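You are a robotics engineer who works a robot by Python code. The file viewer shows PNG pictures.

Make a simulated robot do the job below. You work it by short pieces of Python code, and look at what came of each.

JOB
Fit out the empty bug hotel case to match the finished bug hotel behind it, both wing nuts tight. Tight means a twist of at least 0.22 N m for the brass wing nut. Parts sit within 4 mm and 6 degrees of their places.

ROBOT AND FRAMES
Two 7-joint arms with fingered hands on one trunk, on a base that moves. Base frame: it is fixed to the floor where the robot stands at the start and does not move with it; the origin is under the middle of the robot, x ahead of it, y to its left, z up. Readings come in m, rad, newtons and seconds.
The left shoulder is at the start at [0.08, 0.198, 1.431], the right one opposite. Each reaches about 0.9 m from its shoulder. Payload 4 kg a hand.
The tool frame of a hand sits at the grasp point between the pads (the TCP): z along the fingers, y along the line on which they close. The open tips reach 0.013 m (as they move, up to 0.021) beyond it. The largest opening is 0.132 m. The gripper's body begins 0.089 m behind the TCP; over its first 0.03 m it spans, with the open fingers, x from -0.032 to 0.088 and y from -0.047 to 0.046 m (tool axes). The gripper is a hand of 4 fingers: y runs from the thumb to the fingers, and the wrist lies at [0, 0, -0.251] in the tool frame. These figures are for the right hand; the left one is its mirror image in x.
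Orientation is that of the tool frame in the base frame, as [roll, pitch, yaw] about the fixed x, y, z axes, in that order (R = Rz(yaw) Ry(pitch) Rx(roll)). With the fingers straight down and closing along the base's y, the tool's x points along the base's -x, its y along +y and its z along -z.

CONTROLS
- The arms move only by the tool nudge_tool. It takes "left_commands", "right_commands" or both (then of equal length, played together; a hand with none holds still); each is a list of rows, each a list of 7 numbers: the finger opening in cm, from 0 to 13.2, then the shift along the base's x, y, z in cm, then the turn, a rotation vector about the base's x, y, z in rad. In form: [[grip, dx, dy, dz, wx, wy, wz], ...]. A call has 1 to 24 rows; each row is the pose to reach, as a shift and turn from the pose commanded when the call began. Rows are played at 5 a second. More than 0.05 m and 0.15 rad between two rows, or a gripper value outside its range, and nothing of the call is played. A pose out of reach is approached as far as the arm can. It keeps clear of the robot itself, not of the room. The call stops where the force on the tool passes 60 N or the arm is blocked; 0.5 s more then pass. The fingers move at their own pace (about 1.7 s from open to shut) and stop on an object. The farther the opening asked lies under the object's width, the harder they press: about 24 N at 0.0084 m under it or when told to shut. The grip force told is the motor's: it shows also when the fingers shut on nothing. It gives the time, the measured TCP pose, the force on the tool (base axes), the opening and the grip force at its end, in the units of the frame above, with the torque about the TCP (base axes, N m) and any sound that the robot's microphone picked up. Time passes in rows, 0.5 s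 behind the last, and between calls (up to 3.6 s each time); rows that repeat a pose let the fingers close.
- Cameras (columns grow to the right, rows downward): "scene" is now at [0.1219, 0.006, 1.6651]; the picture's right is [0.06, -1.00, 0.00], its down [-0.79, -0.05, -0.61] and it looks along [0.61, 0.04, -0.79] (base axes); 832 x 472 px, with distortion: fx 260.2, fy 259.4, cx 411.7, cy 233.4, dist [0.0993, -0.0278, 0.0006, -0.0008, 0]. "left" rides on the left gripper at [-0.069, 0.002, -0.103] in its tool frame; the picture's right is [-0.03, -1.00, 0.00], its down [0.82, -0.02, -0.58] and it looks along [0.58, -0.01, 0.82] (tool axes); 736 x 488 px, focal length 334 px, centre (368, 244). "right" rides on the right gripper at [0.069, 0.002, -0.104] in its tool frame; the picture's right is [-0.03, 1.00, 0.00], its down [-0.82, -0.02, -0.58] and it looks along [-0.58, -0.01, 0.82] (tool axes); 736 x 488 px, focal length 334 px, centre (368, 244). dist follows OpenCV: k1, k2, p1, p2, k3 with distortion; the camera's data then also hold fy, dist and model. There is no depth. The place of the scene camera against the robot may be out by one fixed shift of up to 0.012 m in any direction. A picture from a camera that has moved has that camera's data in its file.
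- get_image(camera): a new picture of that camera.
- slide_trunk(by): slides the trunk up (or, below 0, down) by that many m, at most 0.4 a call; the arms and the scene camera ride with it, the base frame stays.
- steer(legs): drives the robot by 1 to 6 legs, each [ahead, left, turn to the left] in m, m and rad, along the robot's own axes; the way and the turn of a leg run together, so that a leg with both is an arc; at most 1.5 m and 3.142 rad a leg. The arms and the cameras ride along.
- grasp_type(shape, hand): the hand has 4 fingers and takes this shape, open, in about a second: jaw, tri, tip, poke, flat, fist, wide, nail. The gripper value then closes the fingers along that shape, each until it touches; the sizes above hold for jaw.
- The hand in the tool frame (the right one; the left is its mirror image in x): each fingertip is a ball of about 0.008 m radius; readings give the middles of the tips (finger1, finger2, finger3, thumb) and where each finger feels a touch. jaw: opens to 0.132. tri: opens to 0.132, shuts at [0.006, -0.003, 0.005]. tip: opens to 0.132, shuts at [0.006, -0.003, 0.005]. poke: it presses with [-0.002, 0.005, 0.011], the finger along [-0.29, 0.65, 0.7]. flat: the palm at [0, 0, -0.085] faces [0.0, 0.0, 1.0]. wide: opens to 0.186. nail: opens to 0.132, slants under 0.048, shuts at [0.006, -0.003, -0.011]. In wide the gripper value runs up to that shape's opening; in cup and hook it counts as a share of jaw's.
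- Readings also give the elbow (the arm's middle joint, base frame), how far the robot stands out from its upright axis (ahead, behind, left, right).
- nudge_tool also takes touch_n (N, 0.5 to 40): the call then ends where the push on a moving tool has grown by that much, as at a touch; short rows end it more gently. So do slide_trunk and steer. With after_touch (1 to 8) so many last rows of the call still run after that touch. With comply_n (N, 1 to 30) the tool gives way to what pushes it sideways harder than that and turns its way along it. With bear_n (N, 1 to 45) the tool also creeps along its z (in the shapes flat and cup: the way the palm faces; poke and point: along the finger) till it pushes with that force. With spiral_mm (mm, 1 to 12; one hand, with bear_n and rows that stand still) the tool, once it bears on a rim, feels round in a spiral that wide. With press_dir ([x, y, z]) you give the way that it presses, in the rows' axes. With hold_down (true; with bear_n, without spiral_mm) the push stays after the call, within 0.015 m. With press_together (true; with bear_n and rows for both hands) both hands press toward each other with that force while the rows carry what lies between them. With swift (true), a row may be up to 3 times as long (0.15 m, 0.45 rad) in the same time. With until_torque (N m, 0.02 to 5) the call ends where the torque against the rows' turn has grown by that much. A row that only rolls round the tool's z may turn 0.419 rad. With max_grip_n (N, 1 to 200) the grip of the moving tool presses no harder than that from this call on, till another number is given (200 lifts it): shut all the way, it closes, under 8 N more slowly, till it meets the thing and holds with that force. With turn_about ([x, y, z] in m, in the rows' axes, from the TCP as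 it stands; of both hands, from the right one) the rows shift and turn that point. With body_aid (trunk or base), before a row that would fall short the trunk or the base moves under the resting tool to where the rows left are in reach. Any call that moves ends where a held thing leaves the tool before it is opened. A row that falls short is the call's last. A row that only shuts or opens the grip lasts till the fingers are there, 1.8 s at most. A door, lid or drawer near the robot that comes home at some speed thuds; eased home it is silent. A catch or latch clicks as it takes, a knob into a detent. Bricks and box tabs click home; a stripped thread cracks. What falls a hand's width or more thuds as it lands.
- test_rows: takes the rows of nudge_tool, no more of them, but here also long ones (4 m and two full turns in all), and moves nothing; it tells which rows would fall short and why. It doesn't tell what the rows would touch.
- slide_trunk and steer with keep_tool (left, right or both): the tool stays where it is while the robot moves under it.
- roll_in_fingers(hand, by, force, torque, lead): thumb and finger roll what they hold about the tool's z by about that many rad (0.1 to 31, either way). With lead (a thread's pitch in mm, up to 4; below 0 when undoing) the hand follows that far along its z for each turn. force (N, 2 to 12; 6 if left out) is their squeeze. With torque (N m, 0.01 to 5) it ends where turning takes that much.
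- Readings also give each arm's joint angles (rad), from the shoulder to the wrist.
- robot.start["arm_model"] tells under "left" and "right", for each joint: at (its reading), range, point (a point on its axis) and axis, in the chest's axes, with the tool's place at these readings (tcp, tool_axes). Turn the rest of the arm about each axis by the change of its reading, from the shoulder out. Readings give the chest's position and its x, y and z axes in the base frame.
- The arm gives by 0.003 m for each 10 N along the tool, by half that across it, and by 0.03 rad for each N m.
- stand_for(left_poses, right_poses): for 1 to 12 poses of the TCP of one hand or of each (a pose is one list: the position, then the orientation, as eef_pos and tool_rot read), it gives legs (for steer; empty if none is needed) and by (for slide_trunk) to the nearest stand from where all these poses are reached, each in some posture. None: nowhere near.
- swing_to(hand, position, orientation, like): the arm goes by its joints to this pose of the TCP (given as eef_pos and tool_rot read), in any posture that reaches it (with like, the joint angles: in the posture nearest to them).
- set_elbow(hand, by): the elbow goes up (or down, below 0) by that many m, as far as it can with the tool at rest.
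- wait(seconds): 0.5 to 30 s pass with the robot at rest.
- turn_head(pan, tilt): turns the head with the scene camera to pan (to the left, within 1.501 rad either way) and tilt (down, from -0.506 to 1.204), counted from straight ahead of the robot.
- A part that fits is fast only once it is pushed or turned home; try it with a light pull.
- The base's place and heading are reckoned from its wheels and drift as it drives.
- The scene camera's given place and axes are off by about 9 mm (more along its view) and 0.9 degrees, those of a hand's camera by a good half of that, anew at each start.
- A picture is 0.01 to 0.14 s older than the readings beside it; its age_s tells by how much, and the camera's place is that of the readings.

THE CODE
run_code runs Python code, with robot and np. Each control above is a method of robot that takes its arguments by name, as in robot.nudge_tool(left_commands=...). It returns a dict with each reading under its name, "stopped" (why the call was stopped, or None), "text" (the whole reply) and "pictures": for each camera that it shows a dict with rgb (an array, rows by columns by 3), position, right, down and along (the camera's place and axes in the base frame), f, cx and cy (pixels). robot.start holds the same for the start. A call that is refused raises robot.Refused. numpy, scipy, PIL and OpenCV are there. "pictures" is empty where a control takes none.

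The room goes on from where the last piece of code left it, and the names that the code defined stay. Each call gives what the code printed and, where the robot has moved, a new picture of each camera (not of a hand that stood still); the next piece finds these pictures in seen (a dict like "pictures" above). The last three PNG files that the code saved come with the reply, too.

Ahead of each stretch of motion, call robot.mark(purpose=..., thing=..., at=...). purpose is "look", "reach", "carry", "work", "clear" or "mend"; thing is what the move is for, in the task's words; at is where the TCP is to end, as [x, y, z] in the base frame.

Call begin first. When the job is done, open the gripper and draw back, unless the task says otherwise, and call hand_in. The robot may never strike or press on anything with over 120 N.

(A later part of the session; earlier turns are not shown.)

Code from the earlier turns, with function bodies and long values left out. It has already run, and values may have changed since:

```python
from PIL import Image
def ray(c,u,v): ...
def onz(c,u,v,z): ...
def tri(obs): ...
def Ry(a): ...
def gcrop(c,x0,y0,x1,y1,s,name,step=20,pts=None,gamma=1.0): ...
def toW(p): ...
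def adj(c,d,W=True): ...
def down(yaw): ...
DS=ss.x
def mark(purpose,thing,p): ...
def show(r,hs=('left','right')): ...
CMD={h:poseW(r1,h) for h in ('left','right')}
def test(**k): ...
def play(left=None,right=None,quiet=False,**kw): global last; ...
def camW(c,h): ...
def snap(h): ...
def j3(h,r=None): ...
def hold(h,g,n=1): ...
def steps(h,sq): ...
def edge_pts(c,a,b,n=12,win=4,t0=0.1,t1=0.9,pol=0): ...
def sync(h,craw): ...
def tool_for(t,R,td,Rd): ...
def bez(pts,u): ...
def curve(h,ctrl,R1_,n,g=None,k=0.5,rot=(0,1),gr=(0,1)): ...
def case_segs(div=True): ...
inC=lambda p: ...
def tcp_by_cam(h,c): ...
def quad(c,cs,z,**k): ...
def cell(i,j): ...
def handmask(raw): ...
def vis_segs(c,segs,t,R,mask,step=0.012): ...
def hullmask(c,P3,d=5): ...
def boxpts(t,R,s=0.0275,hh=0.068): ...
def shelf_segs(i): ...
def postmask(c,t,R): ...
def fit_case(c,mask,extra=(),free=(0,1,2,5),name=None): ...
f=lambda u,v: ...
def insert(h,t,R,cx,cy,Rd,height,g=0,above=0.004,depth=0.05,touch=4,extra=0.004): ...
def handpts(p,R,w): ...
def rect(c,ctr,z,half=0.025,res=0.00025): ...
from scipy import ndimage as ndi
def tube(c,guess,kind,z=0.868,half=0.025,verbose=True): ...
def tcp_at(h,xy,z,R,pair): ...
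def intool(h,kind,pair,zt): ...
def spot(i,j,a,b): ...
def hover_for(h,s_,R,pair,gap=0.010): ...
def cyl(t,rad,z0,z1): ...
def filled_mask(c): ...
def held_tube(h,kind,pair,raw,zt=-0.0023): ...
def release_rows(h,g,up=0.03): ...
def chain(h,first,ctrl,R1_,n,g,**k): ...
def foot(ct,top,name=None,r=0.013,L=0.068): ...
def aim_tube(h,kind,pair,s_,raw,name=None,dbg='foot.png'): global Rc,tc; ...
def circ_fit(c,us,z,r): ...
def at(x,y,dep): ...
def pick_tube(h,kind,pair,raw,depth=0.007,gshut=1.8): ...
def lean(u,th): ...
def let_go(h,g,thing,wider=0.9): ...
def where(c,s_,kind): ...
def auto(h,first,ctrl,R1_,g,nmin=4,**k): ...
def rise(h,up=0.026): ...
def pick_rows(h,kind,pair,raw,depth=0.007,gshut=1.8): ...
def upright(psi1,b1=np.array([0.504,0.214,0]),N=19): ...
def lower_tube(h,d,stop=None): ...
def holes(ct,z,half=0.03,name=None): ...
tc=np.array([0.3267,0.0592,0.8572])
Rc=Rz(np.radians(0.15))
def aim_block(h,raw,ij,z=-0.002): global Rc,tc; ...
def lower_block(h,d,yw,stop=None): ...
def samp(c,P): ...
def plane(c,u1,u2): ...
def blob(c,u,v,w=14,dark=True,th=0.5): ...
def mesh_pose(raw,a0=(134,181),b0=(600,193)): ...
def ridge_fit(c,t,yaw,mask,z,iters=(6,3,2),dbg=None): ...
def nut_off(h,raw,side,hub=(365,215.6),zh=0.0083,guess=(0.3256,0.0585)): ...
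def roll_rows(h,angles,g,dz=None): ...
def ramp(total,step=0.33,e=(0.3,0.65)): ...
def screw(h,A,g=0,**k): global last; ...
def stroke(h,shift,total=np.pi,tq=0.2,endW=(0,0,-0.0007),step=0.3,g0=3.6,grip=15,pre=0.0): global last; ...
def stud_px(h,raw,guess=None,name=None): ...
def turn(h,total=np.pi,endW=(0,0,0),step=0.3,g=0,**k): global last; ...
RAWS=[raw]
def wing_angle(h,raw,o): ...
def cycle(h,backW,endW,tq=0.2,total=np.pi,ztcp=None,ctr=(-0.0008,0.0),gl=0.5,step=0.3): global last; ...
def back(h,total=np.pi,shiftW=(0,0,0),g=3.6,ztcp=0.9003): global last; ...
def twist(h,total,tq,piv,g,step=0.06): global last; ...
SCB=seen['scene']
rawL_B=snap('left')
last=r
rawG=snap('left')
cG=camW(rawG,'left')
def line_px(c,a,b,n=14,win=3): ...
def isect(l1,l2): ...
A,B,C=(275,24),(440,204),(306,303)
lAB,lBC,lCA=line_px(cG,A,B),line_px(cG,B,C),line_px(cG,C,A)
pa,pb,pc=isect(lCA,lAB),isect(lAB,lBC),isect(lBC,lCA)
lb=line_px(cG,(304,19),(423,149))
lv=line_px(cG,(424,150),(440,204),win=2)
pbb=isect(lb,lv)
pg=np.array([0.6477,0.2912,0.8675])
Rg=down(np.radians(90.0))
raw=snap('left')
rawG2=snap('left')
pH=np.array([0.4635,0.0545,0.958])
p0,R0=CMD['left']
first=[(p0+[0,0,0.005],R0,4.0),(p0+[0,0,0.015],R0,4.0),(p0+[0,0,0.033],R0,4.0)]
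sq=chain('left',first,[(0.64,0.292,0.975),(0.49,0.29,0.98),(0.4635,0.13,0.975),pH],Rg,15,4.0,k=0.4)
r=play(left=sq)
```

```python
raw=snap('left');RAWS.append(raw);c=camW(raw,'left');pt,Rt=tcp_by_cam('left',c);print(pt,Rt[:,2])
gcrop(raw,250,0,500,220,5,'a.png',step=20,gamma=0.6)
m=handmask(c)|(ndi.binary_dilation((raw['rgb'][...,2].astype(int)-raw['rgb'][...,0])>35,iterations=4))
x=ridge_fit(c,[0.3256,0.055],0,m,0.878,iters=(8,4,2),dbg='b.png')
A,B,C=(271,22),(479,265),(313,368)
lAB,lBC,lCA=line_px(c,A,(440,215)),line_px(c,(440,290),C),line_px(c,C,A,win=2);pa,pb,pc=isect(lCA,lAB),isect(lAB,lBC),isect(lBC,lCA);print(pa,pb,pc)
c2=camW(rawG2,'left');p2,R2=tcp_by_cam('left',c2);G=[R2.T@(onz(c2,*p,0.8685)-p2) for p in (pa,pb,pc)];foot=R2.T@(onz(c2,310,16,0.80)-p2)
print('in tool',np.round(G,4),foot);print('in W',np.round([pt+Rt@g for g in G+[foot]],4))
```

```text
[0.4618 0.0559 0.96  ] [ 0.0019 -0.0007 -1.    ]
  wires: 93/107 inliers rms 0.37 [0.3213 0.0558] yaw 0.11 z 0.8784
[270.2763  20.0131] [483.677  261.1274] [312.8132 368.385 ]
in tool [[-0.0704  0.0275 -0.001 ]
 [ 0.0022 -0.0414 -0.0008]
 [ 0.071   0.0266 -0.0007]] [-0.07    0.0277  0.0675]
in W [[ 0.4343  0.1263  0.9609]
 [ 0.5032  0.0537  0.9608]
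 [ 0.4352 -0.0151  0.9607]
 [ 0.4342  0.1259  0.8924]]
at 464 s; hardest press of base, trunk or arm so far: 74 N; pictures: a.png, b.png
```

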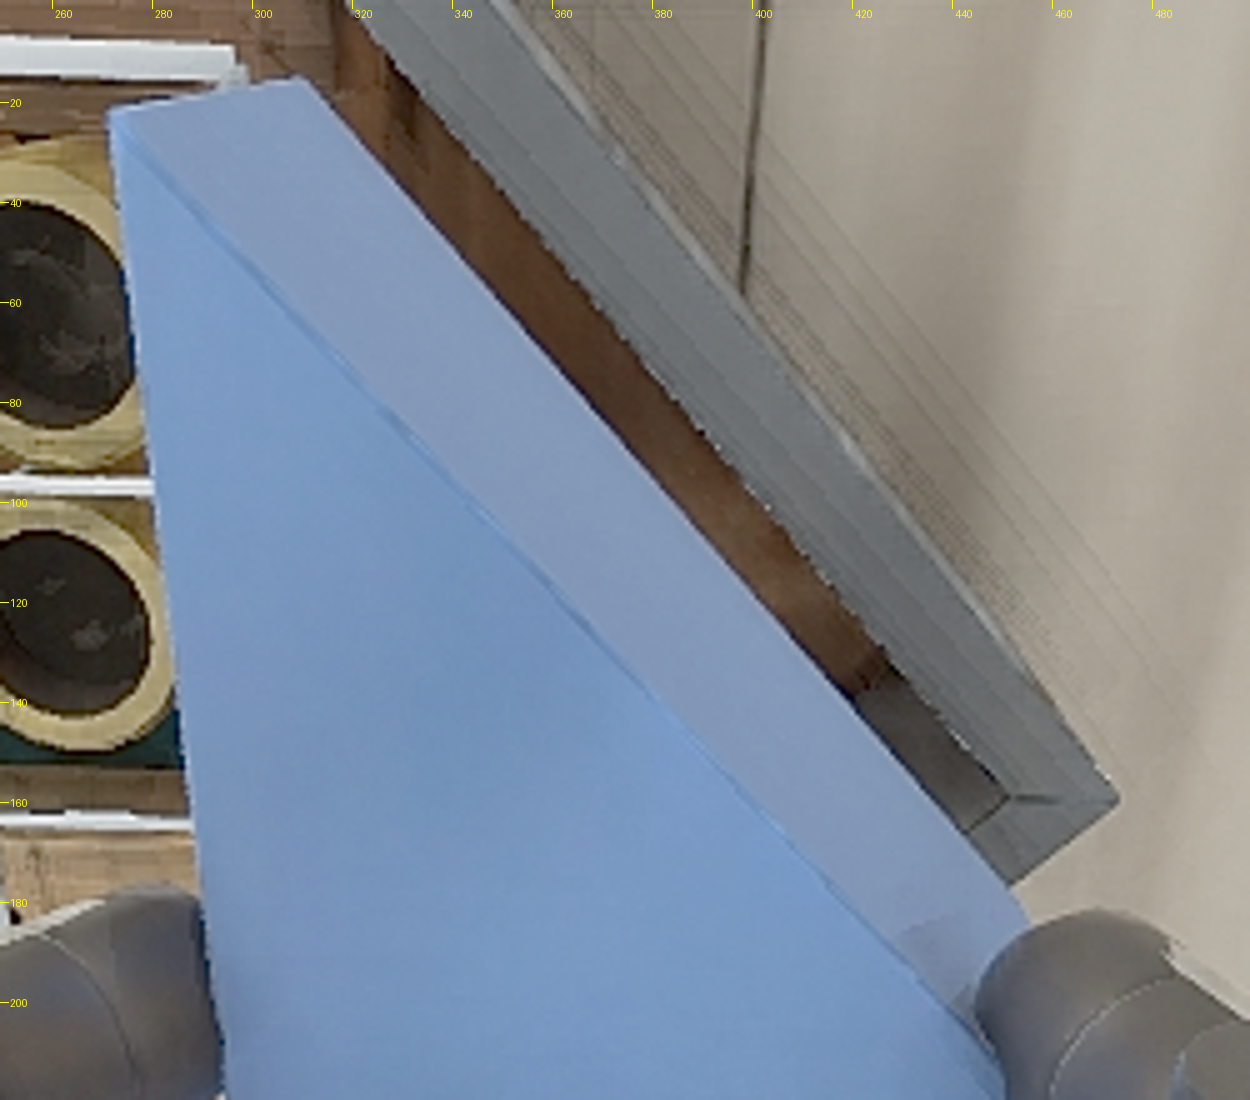

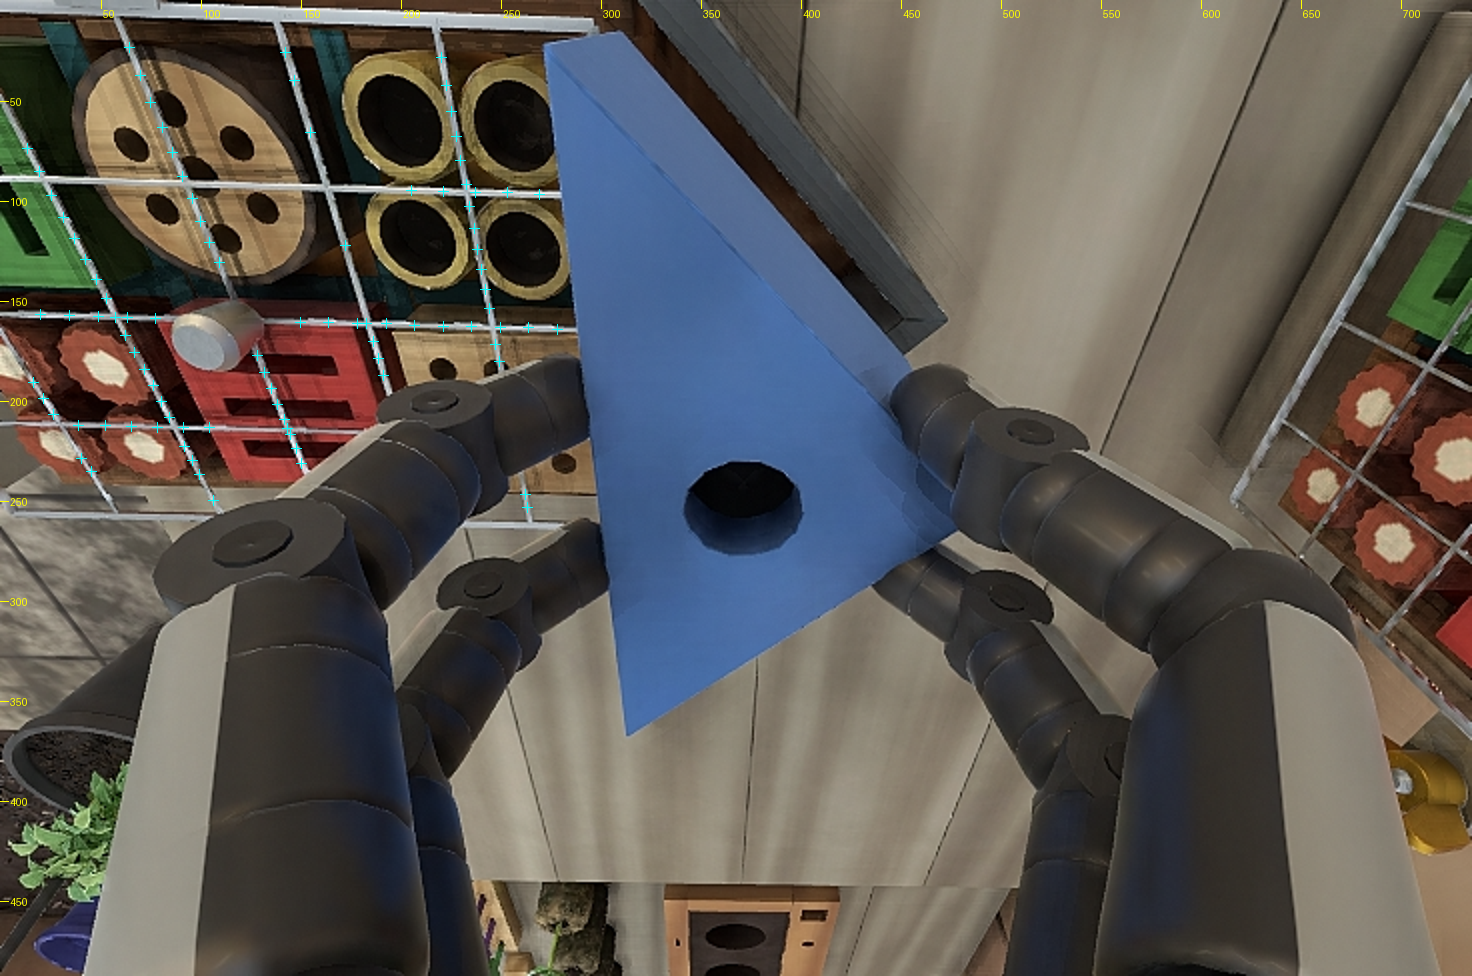

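```python
li=line_px(c,(321,2),(449,157),win=2);lo=line_px(c,(352,2),(472,157),win=2)
for z in (0.875,0.877,0.879):
    ap=onz(c,451.3,158.8,z);a0=onz(c,*(li[0]-li[1]*60),z);a1=onz(c,*(li[0]+li[1]*60),z);print(z,'inner apex',ap,'outer',onz(c,473.5,159.3,z),'edge angle',np.degrees(np.arctan2(*(a1-a0)[1::-1])).round(2),'x+y',(a0[0]+a0[1]).round(4),(a1[0]+a1[1]).round(4))
print('floor apex',onz(c,426.5,129,0.808),'top wall outer edge',onz(c,316,10,0.857),'mesh corner',onz(c,296.5,9,0.8825))
lf=line_px(c,(311,17),(452,179),win=2);f0=onz(c,*(lf[0]-lf[1]*60),0.8924);f1=onz(c,*(lf[0]+lf[1]*60),0.8924);print('gable foot edge',f0,f1,np.degrees(np.arctan2(*(f1-f0)[1::-1])).round(2),f0[0]+f0[1],f1[0]+f1[1])
lB=line_px(c,(272,30),(292,175),win=2);print([onz(c,*(lB[0]+lB[1]*s),0.9608) for s in (-70,70)])
```

```text
0.875 inner apex [0.5076 0.0603 0.875 ] outer [0.5203 0.0604 0.875 ] edge angle -45.06 x+y 0.5674 0.5674
0.877 inner apex [0.507 0.061 0.877] outer [0.5196 0.0611 0.877 ] edge angle -45.06 x+y 0.5677 0.5676
0.879 inner apex [0.5065 0.0618 0.879 ] outer [0.5189 0.0619 0.879 ] edge angle -45.06 x+y 0.5679 0.5678
floor apex [0.5034 0.0573 0.808 ] top wall outer edge [0.4323 0.1277 0.857 ] mesh corner [0.4272 0.128  0.8825]
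gable foot edge [0.4475 0.1133 0.8924] [0.4864 0.0747 0.8924] -44.76 0.5607990146612019 0.5611220215335249
[array([0.4343, 0.1236, 0.9608]), array([0.4348, 0.087 , 0.9608])]
at 464 s; hardest press of base, trunk or arm so far: 74 N; pictures: none, as the robot has not moved
```

```python
cB=camW(rawL_B,'left');gcrop(rawL_B,350,290,490,488,6,'a.png',step=10,gamma=0.7)
for z in (0.86,0.865,0.87,0.875,0.877,0.88):
    print(z,'B view outer',onz(cB,476.5,436.5,z)[:2],'inner',onz(cB,461,436,z)[:2],'| now outer',onz(c,473.5,159.3,z)[:2],'inner',onz(c,451.3,158.8,z)[:2],'eave',onz(cB,374.5,377,z)[:2])
print(onz(cB,373.5,303,0.8),onz(cB,460,369,0.8),onz(cB,375,407.5,0.8825),onz(cB,370,482,0.8825))
print(tc,Rc)
```

```text
0.86 B view outer [0.5303 0.0394] inner [0.5153 0.04  ] | now outer [0.5254 0.0547] inner [0.5116 0.0546] eave [0.4292 0.1336]
0.865 B view outer [0.5265 0.0503] inner [0.5121 0.0508] | now outer [0.5237 0.0566] inner [0.5103 0.0565] eave [0.4288 0.1413]
0.87 B view outer [0.5228 0.0611] inner [0.5088 0.0616] | now outer [0.522  0.0585] inner [0.5089 0.0584] eave [0.4283 0.1491]
0.875 B view outer [0.519 0.072] inner [0.5056 0.0725] | now outer [0.5203 0.0604] inner [0.5076 0.0603] eave [0.4279 0.1569]
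0.877 B view outer [0.5175 0.0763] inner [0.5043 0.0768] | now outer [0.5196 0.0611] inner [0.507 0.061] eave [0.4278 0.16  ]
0.88 B view outer [0.5153 0.0829] inner [0.5023 0.0833] | now outer [0.5186 0.0622] inner [0.5062 0.0622] eave [0.4275 0.1646]
[0.4285 0.1537 0.8   ] [0.5247 0.0577 0.8   ] [0.4293 0.1302 0.8825] [ 0.4304 -0.0062  0.8825]
[0.325  0.0562 0.8594] [[ 1.     -0.0047  0.    ]
 [ 0.0047  1.      0.    ]
 [ 0.      0.      1.    ]]
at 464 s; hardest press of base, trunk or arm so far: 74 N; pictures: a.png
```

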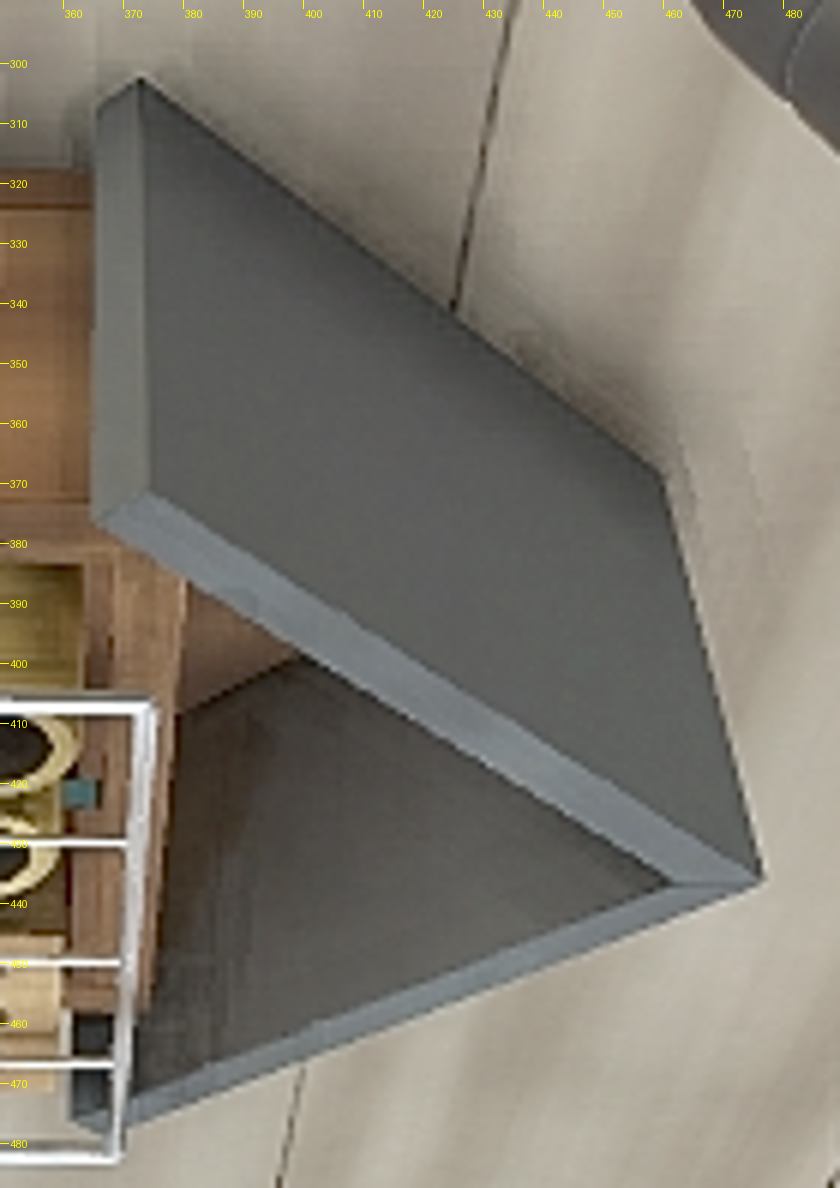

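```python
p0,R0=CMD['left'];pe=p0+[0.0,0.002,0];pe[2]=0.8970
mark('carry','gable',pe)
sq=[(np.r_[pe[:2],z],R0,4.0) for z in (0.953,0.945,0.937,0.930,0.922,0.913,0.905,0.900,0.897)]
r=play(left=sq,touch_n=3);print(r.get('left_touch'))
raw=snap('left');RAWS.append(raw);gcrop(raw,220,0,540,400,3,'a.png',step=20,gamma=0.6)
```

```text
left off mm [-0.2  0.5  0.5] mrad [-3.  -3.6 -0.2]
t 466.9 stopped: None chest [0.0625 0.0005 1.3338]
  left [0.4633 0.057  0.8975] z [ 0.004 -0.003 -1.   ] y [-1.     0.    -0.004] w 0.0506 gf 14.8 F [ 0.2  0.6 -2.1] T [ 0.02 -0.02 -0.03] q [-0.41 -0.47  1.1   1.32  2.13  2.54 -0.6 ]
  > left_touch: [[-0.0178, 0.028, 0.0047], [0.0173, 0.0274, 0.0054], [0.0152, -0.0299, 0.0049], [-0.0147, -0.0284, 0.0031]]
  > left joints allow a turn about the tool's z of: [2.618, -3.84]
  > hardest press of base, trunk or arm so far: 74 N
  > stops so far: 2
[[-0.0178, 0.028, 0.0047], [0.0173, 0.0274, 0.0054], [0.0152, -0.0299, 0.0049], [-0.0147, -0.0284, 0.0031]]
at 467 s; hardest press of base, trunk or arm so far: 74 N; pictures: scene, left, a.png
```

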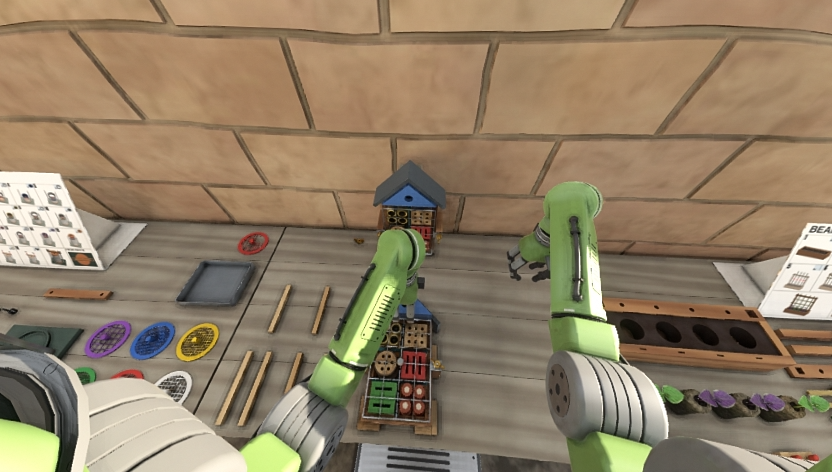

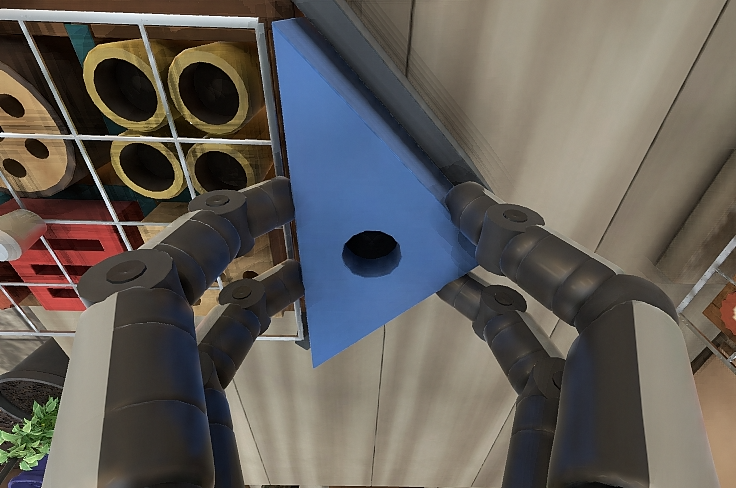

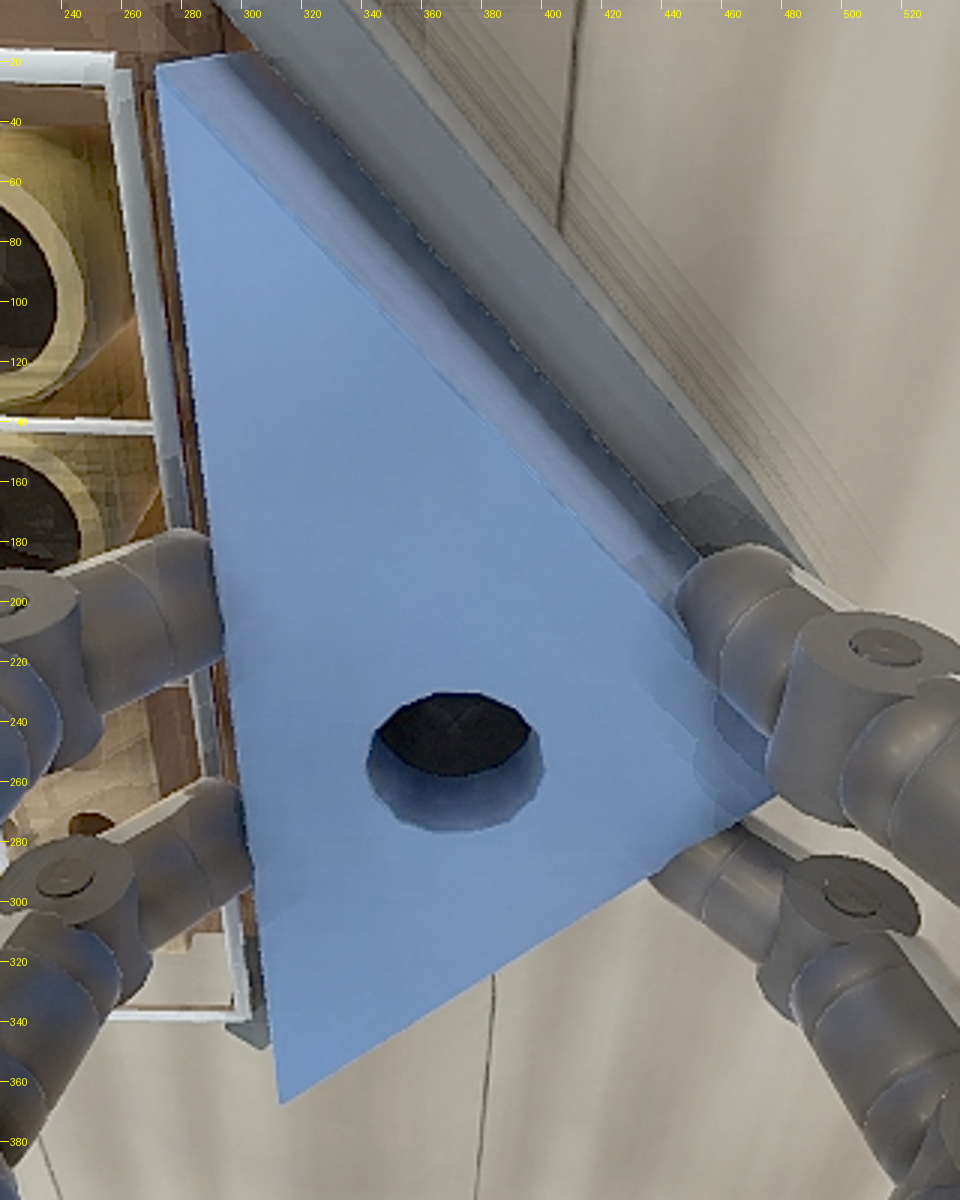

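```python
r,stuck=let_go('left',7.0,'gable');show(r,['left']);print(stuck)
raw=snap('left');RAWS.append(raw);gcrop(raw,220,0,540,400,3,'a.png',step=20,gamma=0.6)
```

```text
touch None [[-0.0177, 0.0431, 0.0051], [0.0177, 0.0419, 0.0051], [0.0185, -0.0437, 0.0052], [-0.0183, -0.0424, 0.006]]
t 468.2 stopped: None chest [0.0623 0.0004 1.3338]
  left [0.4631 0.0575 0.897 ] z [ 0.002 -0.003 -1.   ] y [-1.     0.    -0.002] w 0.0692 gf 0.1 F [ 0.6 -0.3  0.6] T [0.01 0.01 0.01] q [-0.41 -0.47  1.1   1.32  2.13  2.54 -0.6 ]
  > left_mean force: [-0.14, 0.04, -0.69]
  > right_mean force: [0.04, -0.05, 0.05]
  > left joints allow a turn about the tool's z of: [2.618, -3.84]
  > hardest press of base, trunk or arm so far: 74 N
  > stops so far: 2
False
at 468 s; hardest press of base, trunk or arm so far: 74 N; pictures: scene, left, a.png
```

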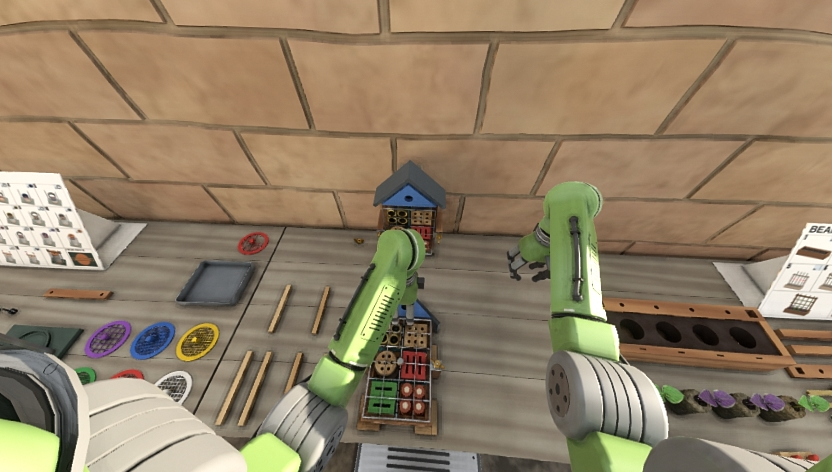

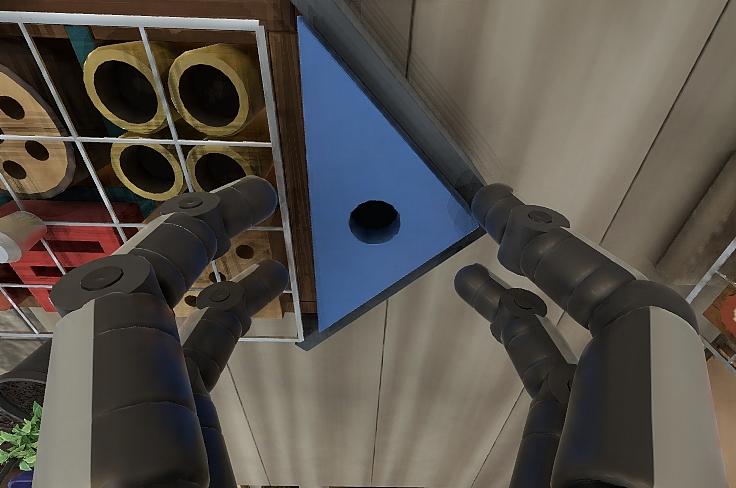

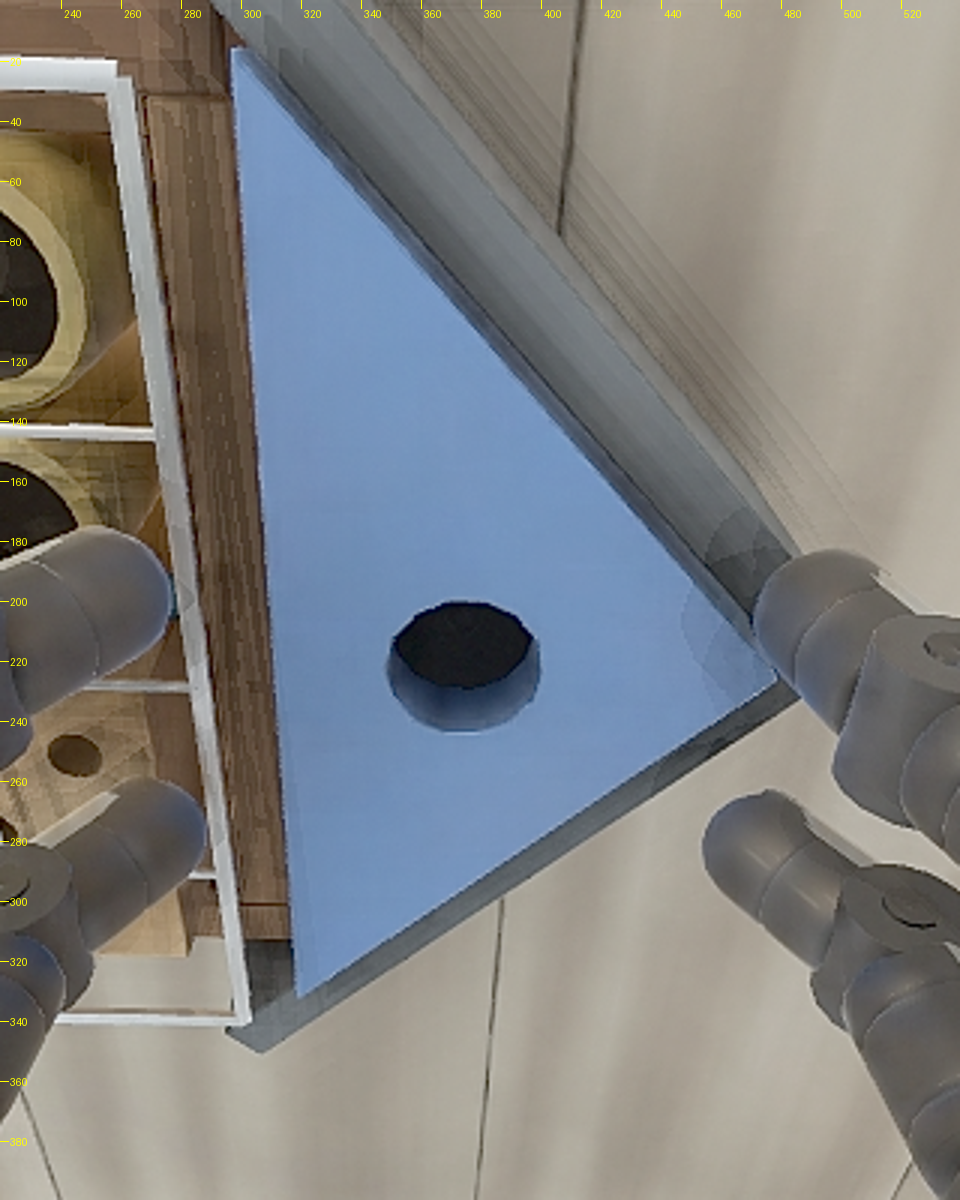

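```python
c=camW(raw,'left');A,B,C=(297,15),(479,226),(319,332)
lAB,lBC,lCA=line_px(c,A,B,win=2),line_px(c,B,C,win=2),line_px(c,C,A,win=2);pa,pb,pc=isect(lCA,lAB),isect(lAB,lBC),isect(lBC,lCA);print(pa,pb,pc)
for z in (0.872,0.875,0.877,0.88):
    P=[onz(c,*p,z) for p in (pa,pb,pc)];print(z,np.round(P,4)[:,:2].tolist(),np.linalg.norm(P[0]-P[2]).round(4))
m=handmask(c)|(ndi.binary_dilation((raw['rgb'][...,2].astype(int)-raw['rgb'][...,0])>35,iterations=4))
x=ridge_fit(c,[0.3213,0.0558],0,m,0.878,iters=(8,4,2))
print('wall corner',onz(c,296,31.5,0.858),onz(c,316,301,0.858),'mesh corner',onz(c,261,23,0.8825),onz(c,301,339,0.8825),'roof right eave',onz(c,307,350,0.868),onz(c,486,232,0.868))
print(robot.start['arm_model']['left'] if False else [ (j['range']) for j in robot.start['arm_model']['left']['joints']] if 'joints' in robot.start['arm_model']['left'] else robot.start['arm_model']['left'].keys())
```

```text
[295.74    14.3388] [478.858  226.2093] [318.7273 332.7798]
0.872 [[0.4372, 0.129], [0.5102, 0.0544], [0.436, -0.0185]] 0.1476
0.875 [[0.4377, 0.1291], [0.509, 0.0563], [0.4365, -0.0149]] 0.144
0.877 [[0.4381, 0.1291], [0.5081, 0.0575], [0.4369, -0.0125]] 0.1416
0.88 [[0.4386, 0.1292], [0.5069, 0.0594], [0.4375, -0.0088]] 0.138
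  wires: 34/42 inliers rms 0.21 [0.3226 0.0558] yaw 0.11 z 0.8789
wall corner [0.4344 0.1238 0.858 ] [ 0.4333 -0.0077  0.858 ] mesh corner [0.429  0.1269 0.8825] [ 0.4284 -0.011   0.8825] roof right eave [ 0.4272 -0.0395  0.868 ] [0.5158 0.0489 0.868 ]
dict_keys(['at', 'range', 'point', 'axis', 'slides', 'tcp', 'tool_axes'])
at 468 s; hardest press of base, trunk or arm so far: 74 N; pictures: none, as the robot has not moved
```

```python
print('table back edge',onz(cG,612,10,0.8),onz(cG,545,195,0.8),onz(cG,468,410,0.8))
gcrop(rawG,460,0,736,300,4,'a.png',step=20,gamma=0.7);gcrop(rawG2,460,0,736,300,4,'b.png',step=20,gamma=0.7)
sc=robot.get_image(camera='scene')['pictures']['scene']
im1=Image.fromarray(SCB['rgb'][0:240,200:520]).resize((960,720),Image.BICUBIC);im2=Image.fromarray(sc['rgb'][0:240,200:520]).resize((960,720),Image.BICUBIC);o=Image.new('RGB',(1920,720));o.paste(im1,(0,0));o.paste(im2,(960,0));o.save('c.png')
print(last['stands out'],last['robot x, y, heading'],toW(np.r_[last['robot x, y, heading'][:2],0]))
am=robot.start['arm_model']['left'];print(am['range'])
```

```text
table back edge [0.7811 0.3707 0.8   ] [0.7823 0.2633 0.8   ] [ 0.7866 -0.0263  0.8   ]
[0.549, 0.275, 0.301, 0.315] [0.4507, 0.0848, 0.283] [0.0607 0.0016 0.    ]
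[[-1.8675, 1.8675], [-1.15192, 2.16421], [-0.45379, 1.65806], [0.03491, 2.56563], [-2.86234, 2.86234], [-2.86234, 2.86234], [-3.00197, 3.00197]]
at 468 s; hardest press of base, trunk or arm so far: 74 N; pictures: a.png, b.png, c.png
```

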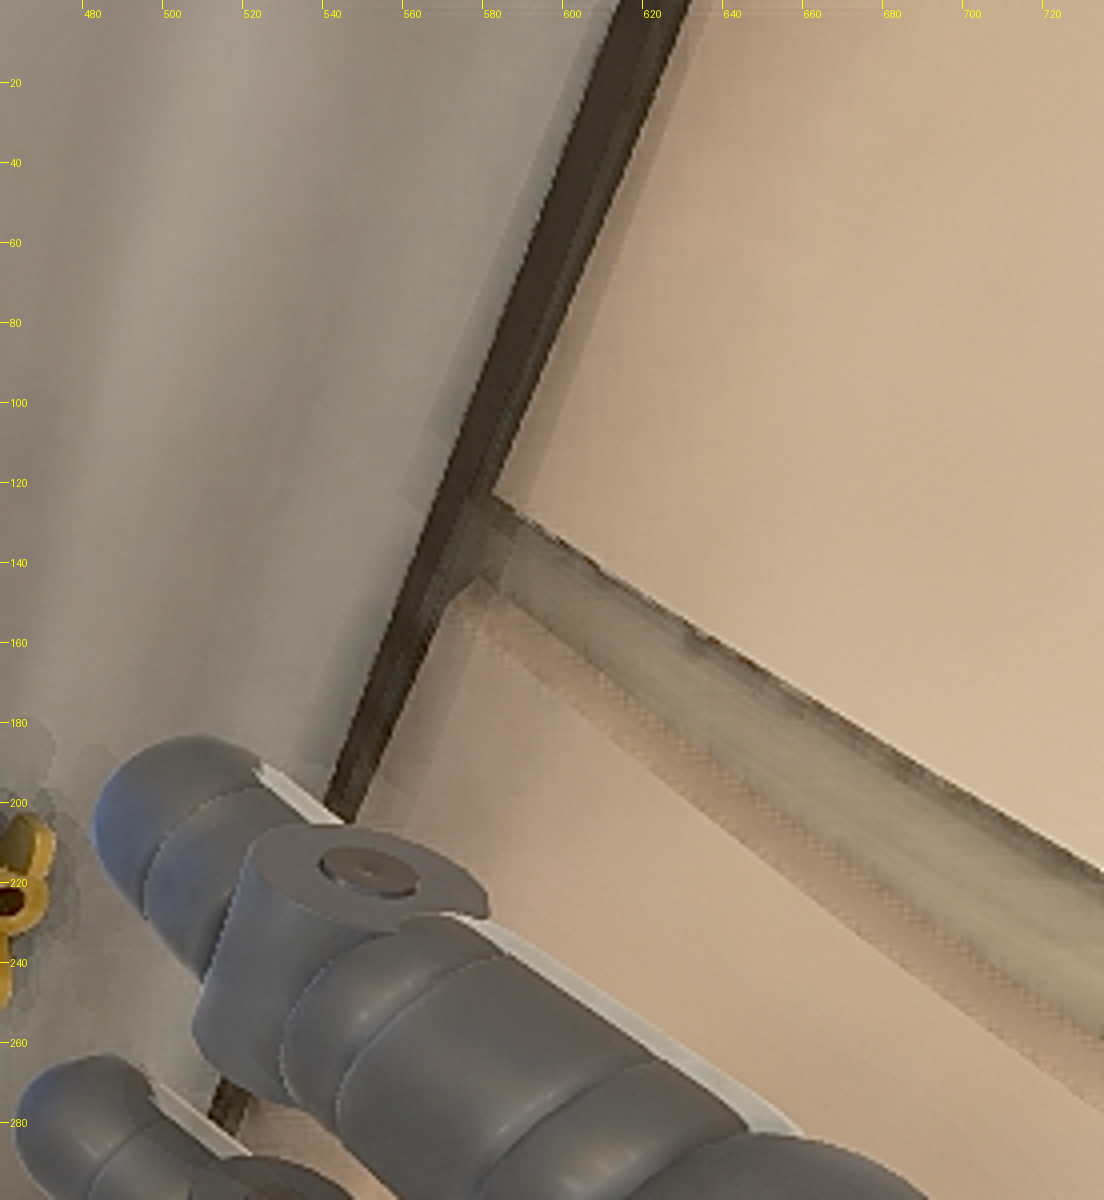

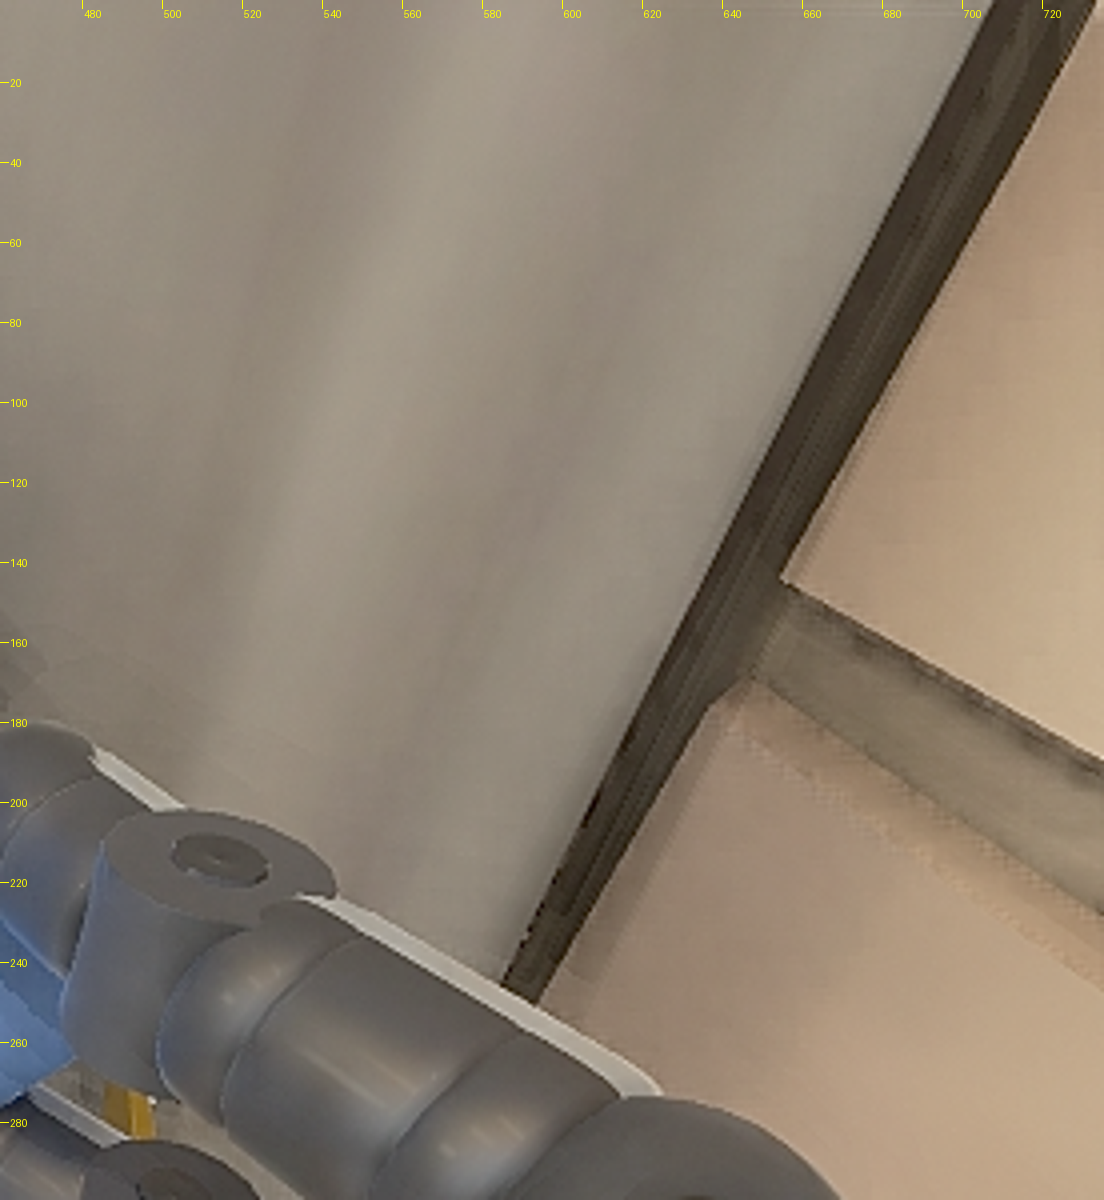

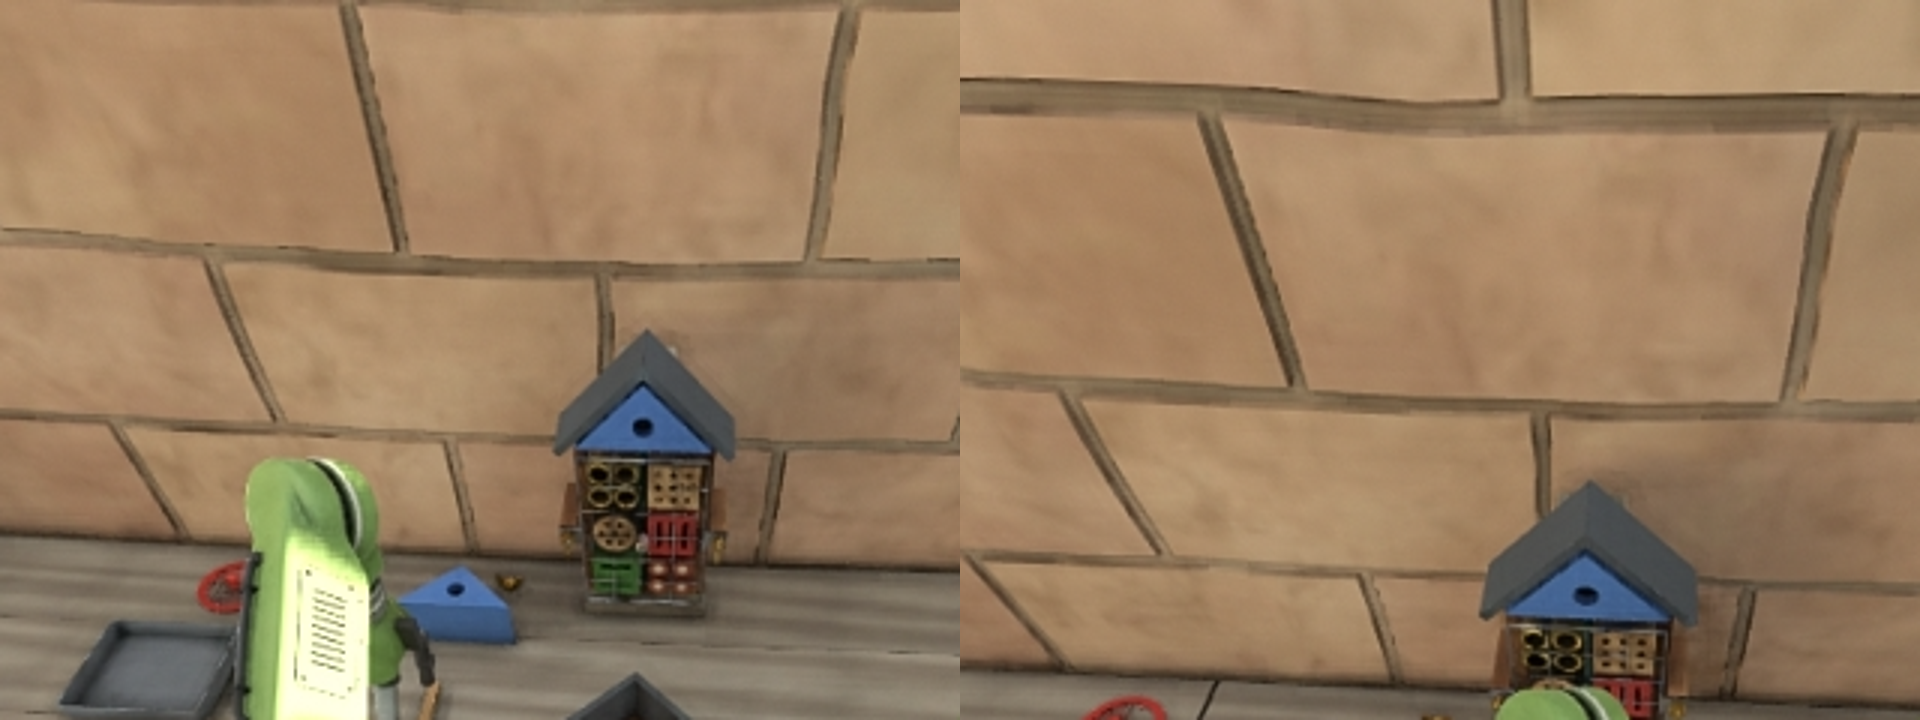

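```python
print(tri([(cG,582.5,123),(c2,654.5,144.5)]),tri([(cG,580,143.5),(c2,648,169)]))
s1=adj(SCB,DS);s2=adj(sc,DS)
f=lambda X,Y,o=0:(200+(X-o+0.5)/3-0.5,(Y+0.5)/3-0.5)
for a,b in (((401,256),(1297,392)),((602,273),(1540,412)),((448,438),(1366,573)),((213,258),(1070,390)),((280,424),(1164,556)),((813,263),(1793,404))):
    print(tri([(s1,*f(*a)),(s2,*f(*b,960))]))
```

```text
(array([0.7895, 0.3132, 0.7991]), [0.1, 0.1]) (array([0.7933, 0.3001, 0.7987]), [0.0, 0.0])
(array([0.7938, 0.3074, 1.188 ]), [0.1, 0.1])
(array([0.7969, 0.1034, 1.1765]), [0.9, 0.9])
(array([0.7976, 0.3048, 0.9783]), [1.0, 1.0])
(array([0.7978, 0.504 , 1.1762]), [0.7, 0.7])
(array([0.7966, 0.5105, 0.9894]), [1.7, 1.7])
(array([ 0.7912, -0.1078,  1.1912]), [1.5, 1.5])
at 468 s; hardest press of base, trunk or arm so far: 74 N; pictures: none, as the robot has not moved
```

```python
print('eave',tri([(s1,*f(556,447)),(s2,*f(1481,612,960))]),tri([(s1,*f(560,415)),(s2,*f(1490,565,960))]),'apex',tri([(s1,*f(647,329)),(s2,*f(1590,481,960))]))
def onx(c,u,v,x): o,d=ray(c,u,v);return o+d*(x-o[0])/d[0]
for u,v in ((326,172),(323,160),(283,168),(300,152.5),(327,200),(337,215)): print((u,v),onx(s1,u,v,0.42))
Rn=Ry(np.radians(-2.0))@down(np.radians(90.0));print(Rn[:,2])
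```

```text
eave (array([0.6627, 0.1479, 1.0663]), [1.0, 1.0]) (array([0.7307, 0.1512, 1.0591]), [0.1, 0.1]) apex (array([0.7357, 0.0555, 1.1532]), [0.4, 0.4])
(326, 172) [0.42   0.2437 1.1686]
(323, 160) [0.42   0.2409 1.2014]
(283, 168) [0.42   0.3384 1.1744]
(300, 152.5) [0.42   0.2846 1.218 ]
(327, 200) [0.42   0.2668 1.077 ]
(337, 215) [0.42   0.2552 1.0193]
[ 0.0349  0.     -0.9994]
at 468 s; hardest press of base, trunk or arm so far: 74 N; pictures: none, as the robot has not moved
```

```python
pN=np.array([0.7215,0.2435,0.848]);mark('reach','left wing nut',(0.7235,0.2435,0.818))
first=rise('left',0.024)
sq=auto('left',first,[(0.47,0.09,0.95),(0.47,0.29,0.95),(0.66,0.2435,0.92),(0.718,0.2435,0.885),pN],Rn,2.6,nmin=13)
print(len(sq),steps('left',sq));print(np.round([s[0] for s in sq],3).tolist());test(left=sq)
```

```text
16 (np.float64(4.72), np.float64(0.003))
[[0.464, 0.056, 0.905], [0.464, 0.056, 0.921], [0.465, 0.067, 0.927], [0.467, 0.083, 0.932], [0.473, 0.108, 0.936], [0.484, 0.139, 0.939], [0.504, 0.174, 0.939], [0.535, 0.206, 0.935], [0.576, 0.228, 0.926], [0.619, 0.24, 0.915], [0.657, 0.245, 0.901], [0.686, 0.245, 0.888], [0.704, 0.244, 0.876], [0.715, 0.244, 0.865], [0.72, 0.244, 0.856], [0.722, 0.244, 0.848]]
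every row is in reach
left fingertips at the last pose, as now bent (base frame): [[0.969, 0.51, 0.843], [0.98, 0.476, 0.842], [1.062, 0.5, 0.846], [1.05, 0.534, 0.845]]
--
at 468 s; hardest press of base, trunk or arm so far: 74 N; pictures: scene
```

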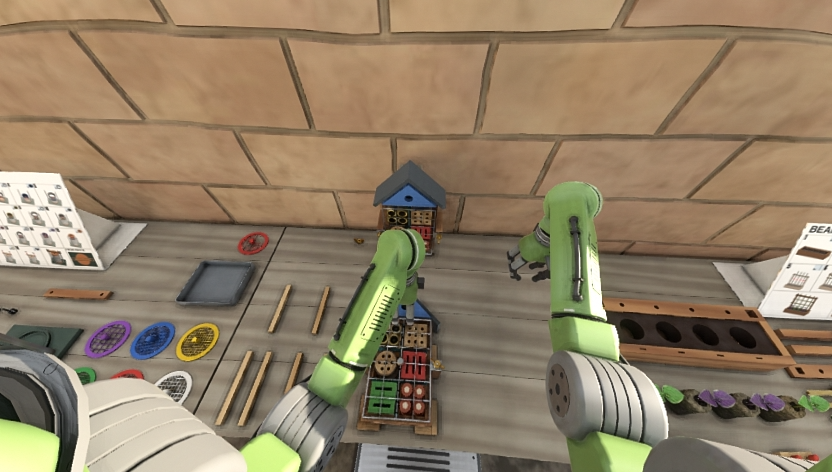

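```python
r=play(left=sq);print(r['stands out'],toW(np.r_[r['robot x, y, heading'][:2],0]))
raw=snap('left');RAWS.append(raw);gcrop(raw,300,100,440,280,6,'a.png',step=10,gamma=0.7)
```

```text
left off mm [-0.6 -0.5  1.1] mrad [ 5.   3.3 -2.2]
t 472.7 stopped: None chest [0.0642 0.0012 1.3333]
  left [0.7209 0.243  0.8491] z [ 0.032  0.005 -0.999] y [-0.999  0.002 -0.032] w 0.0254 gf 0.0 F [-0.2 -0.4  0.8] T [0.03 0.01 0.02] q [ 0.08  0.67  0.36  0.51  2.57  1.82 -0.65]
  > left joints allow a turn about the tool's z of: [2.443, -3.665]
  > hardest press of base, trunk or arm so far: 74 N
  > stops so far: 2
[0.721, 0.275, 0.341, 0.315] [0.0607 0.0016 0.    ]
at 473 s; hardest press of base, trunk or arm so far: 74 N; pictures: scene, left, a.png
```

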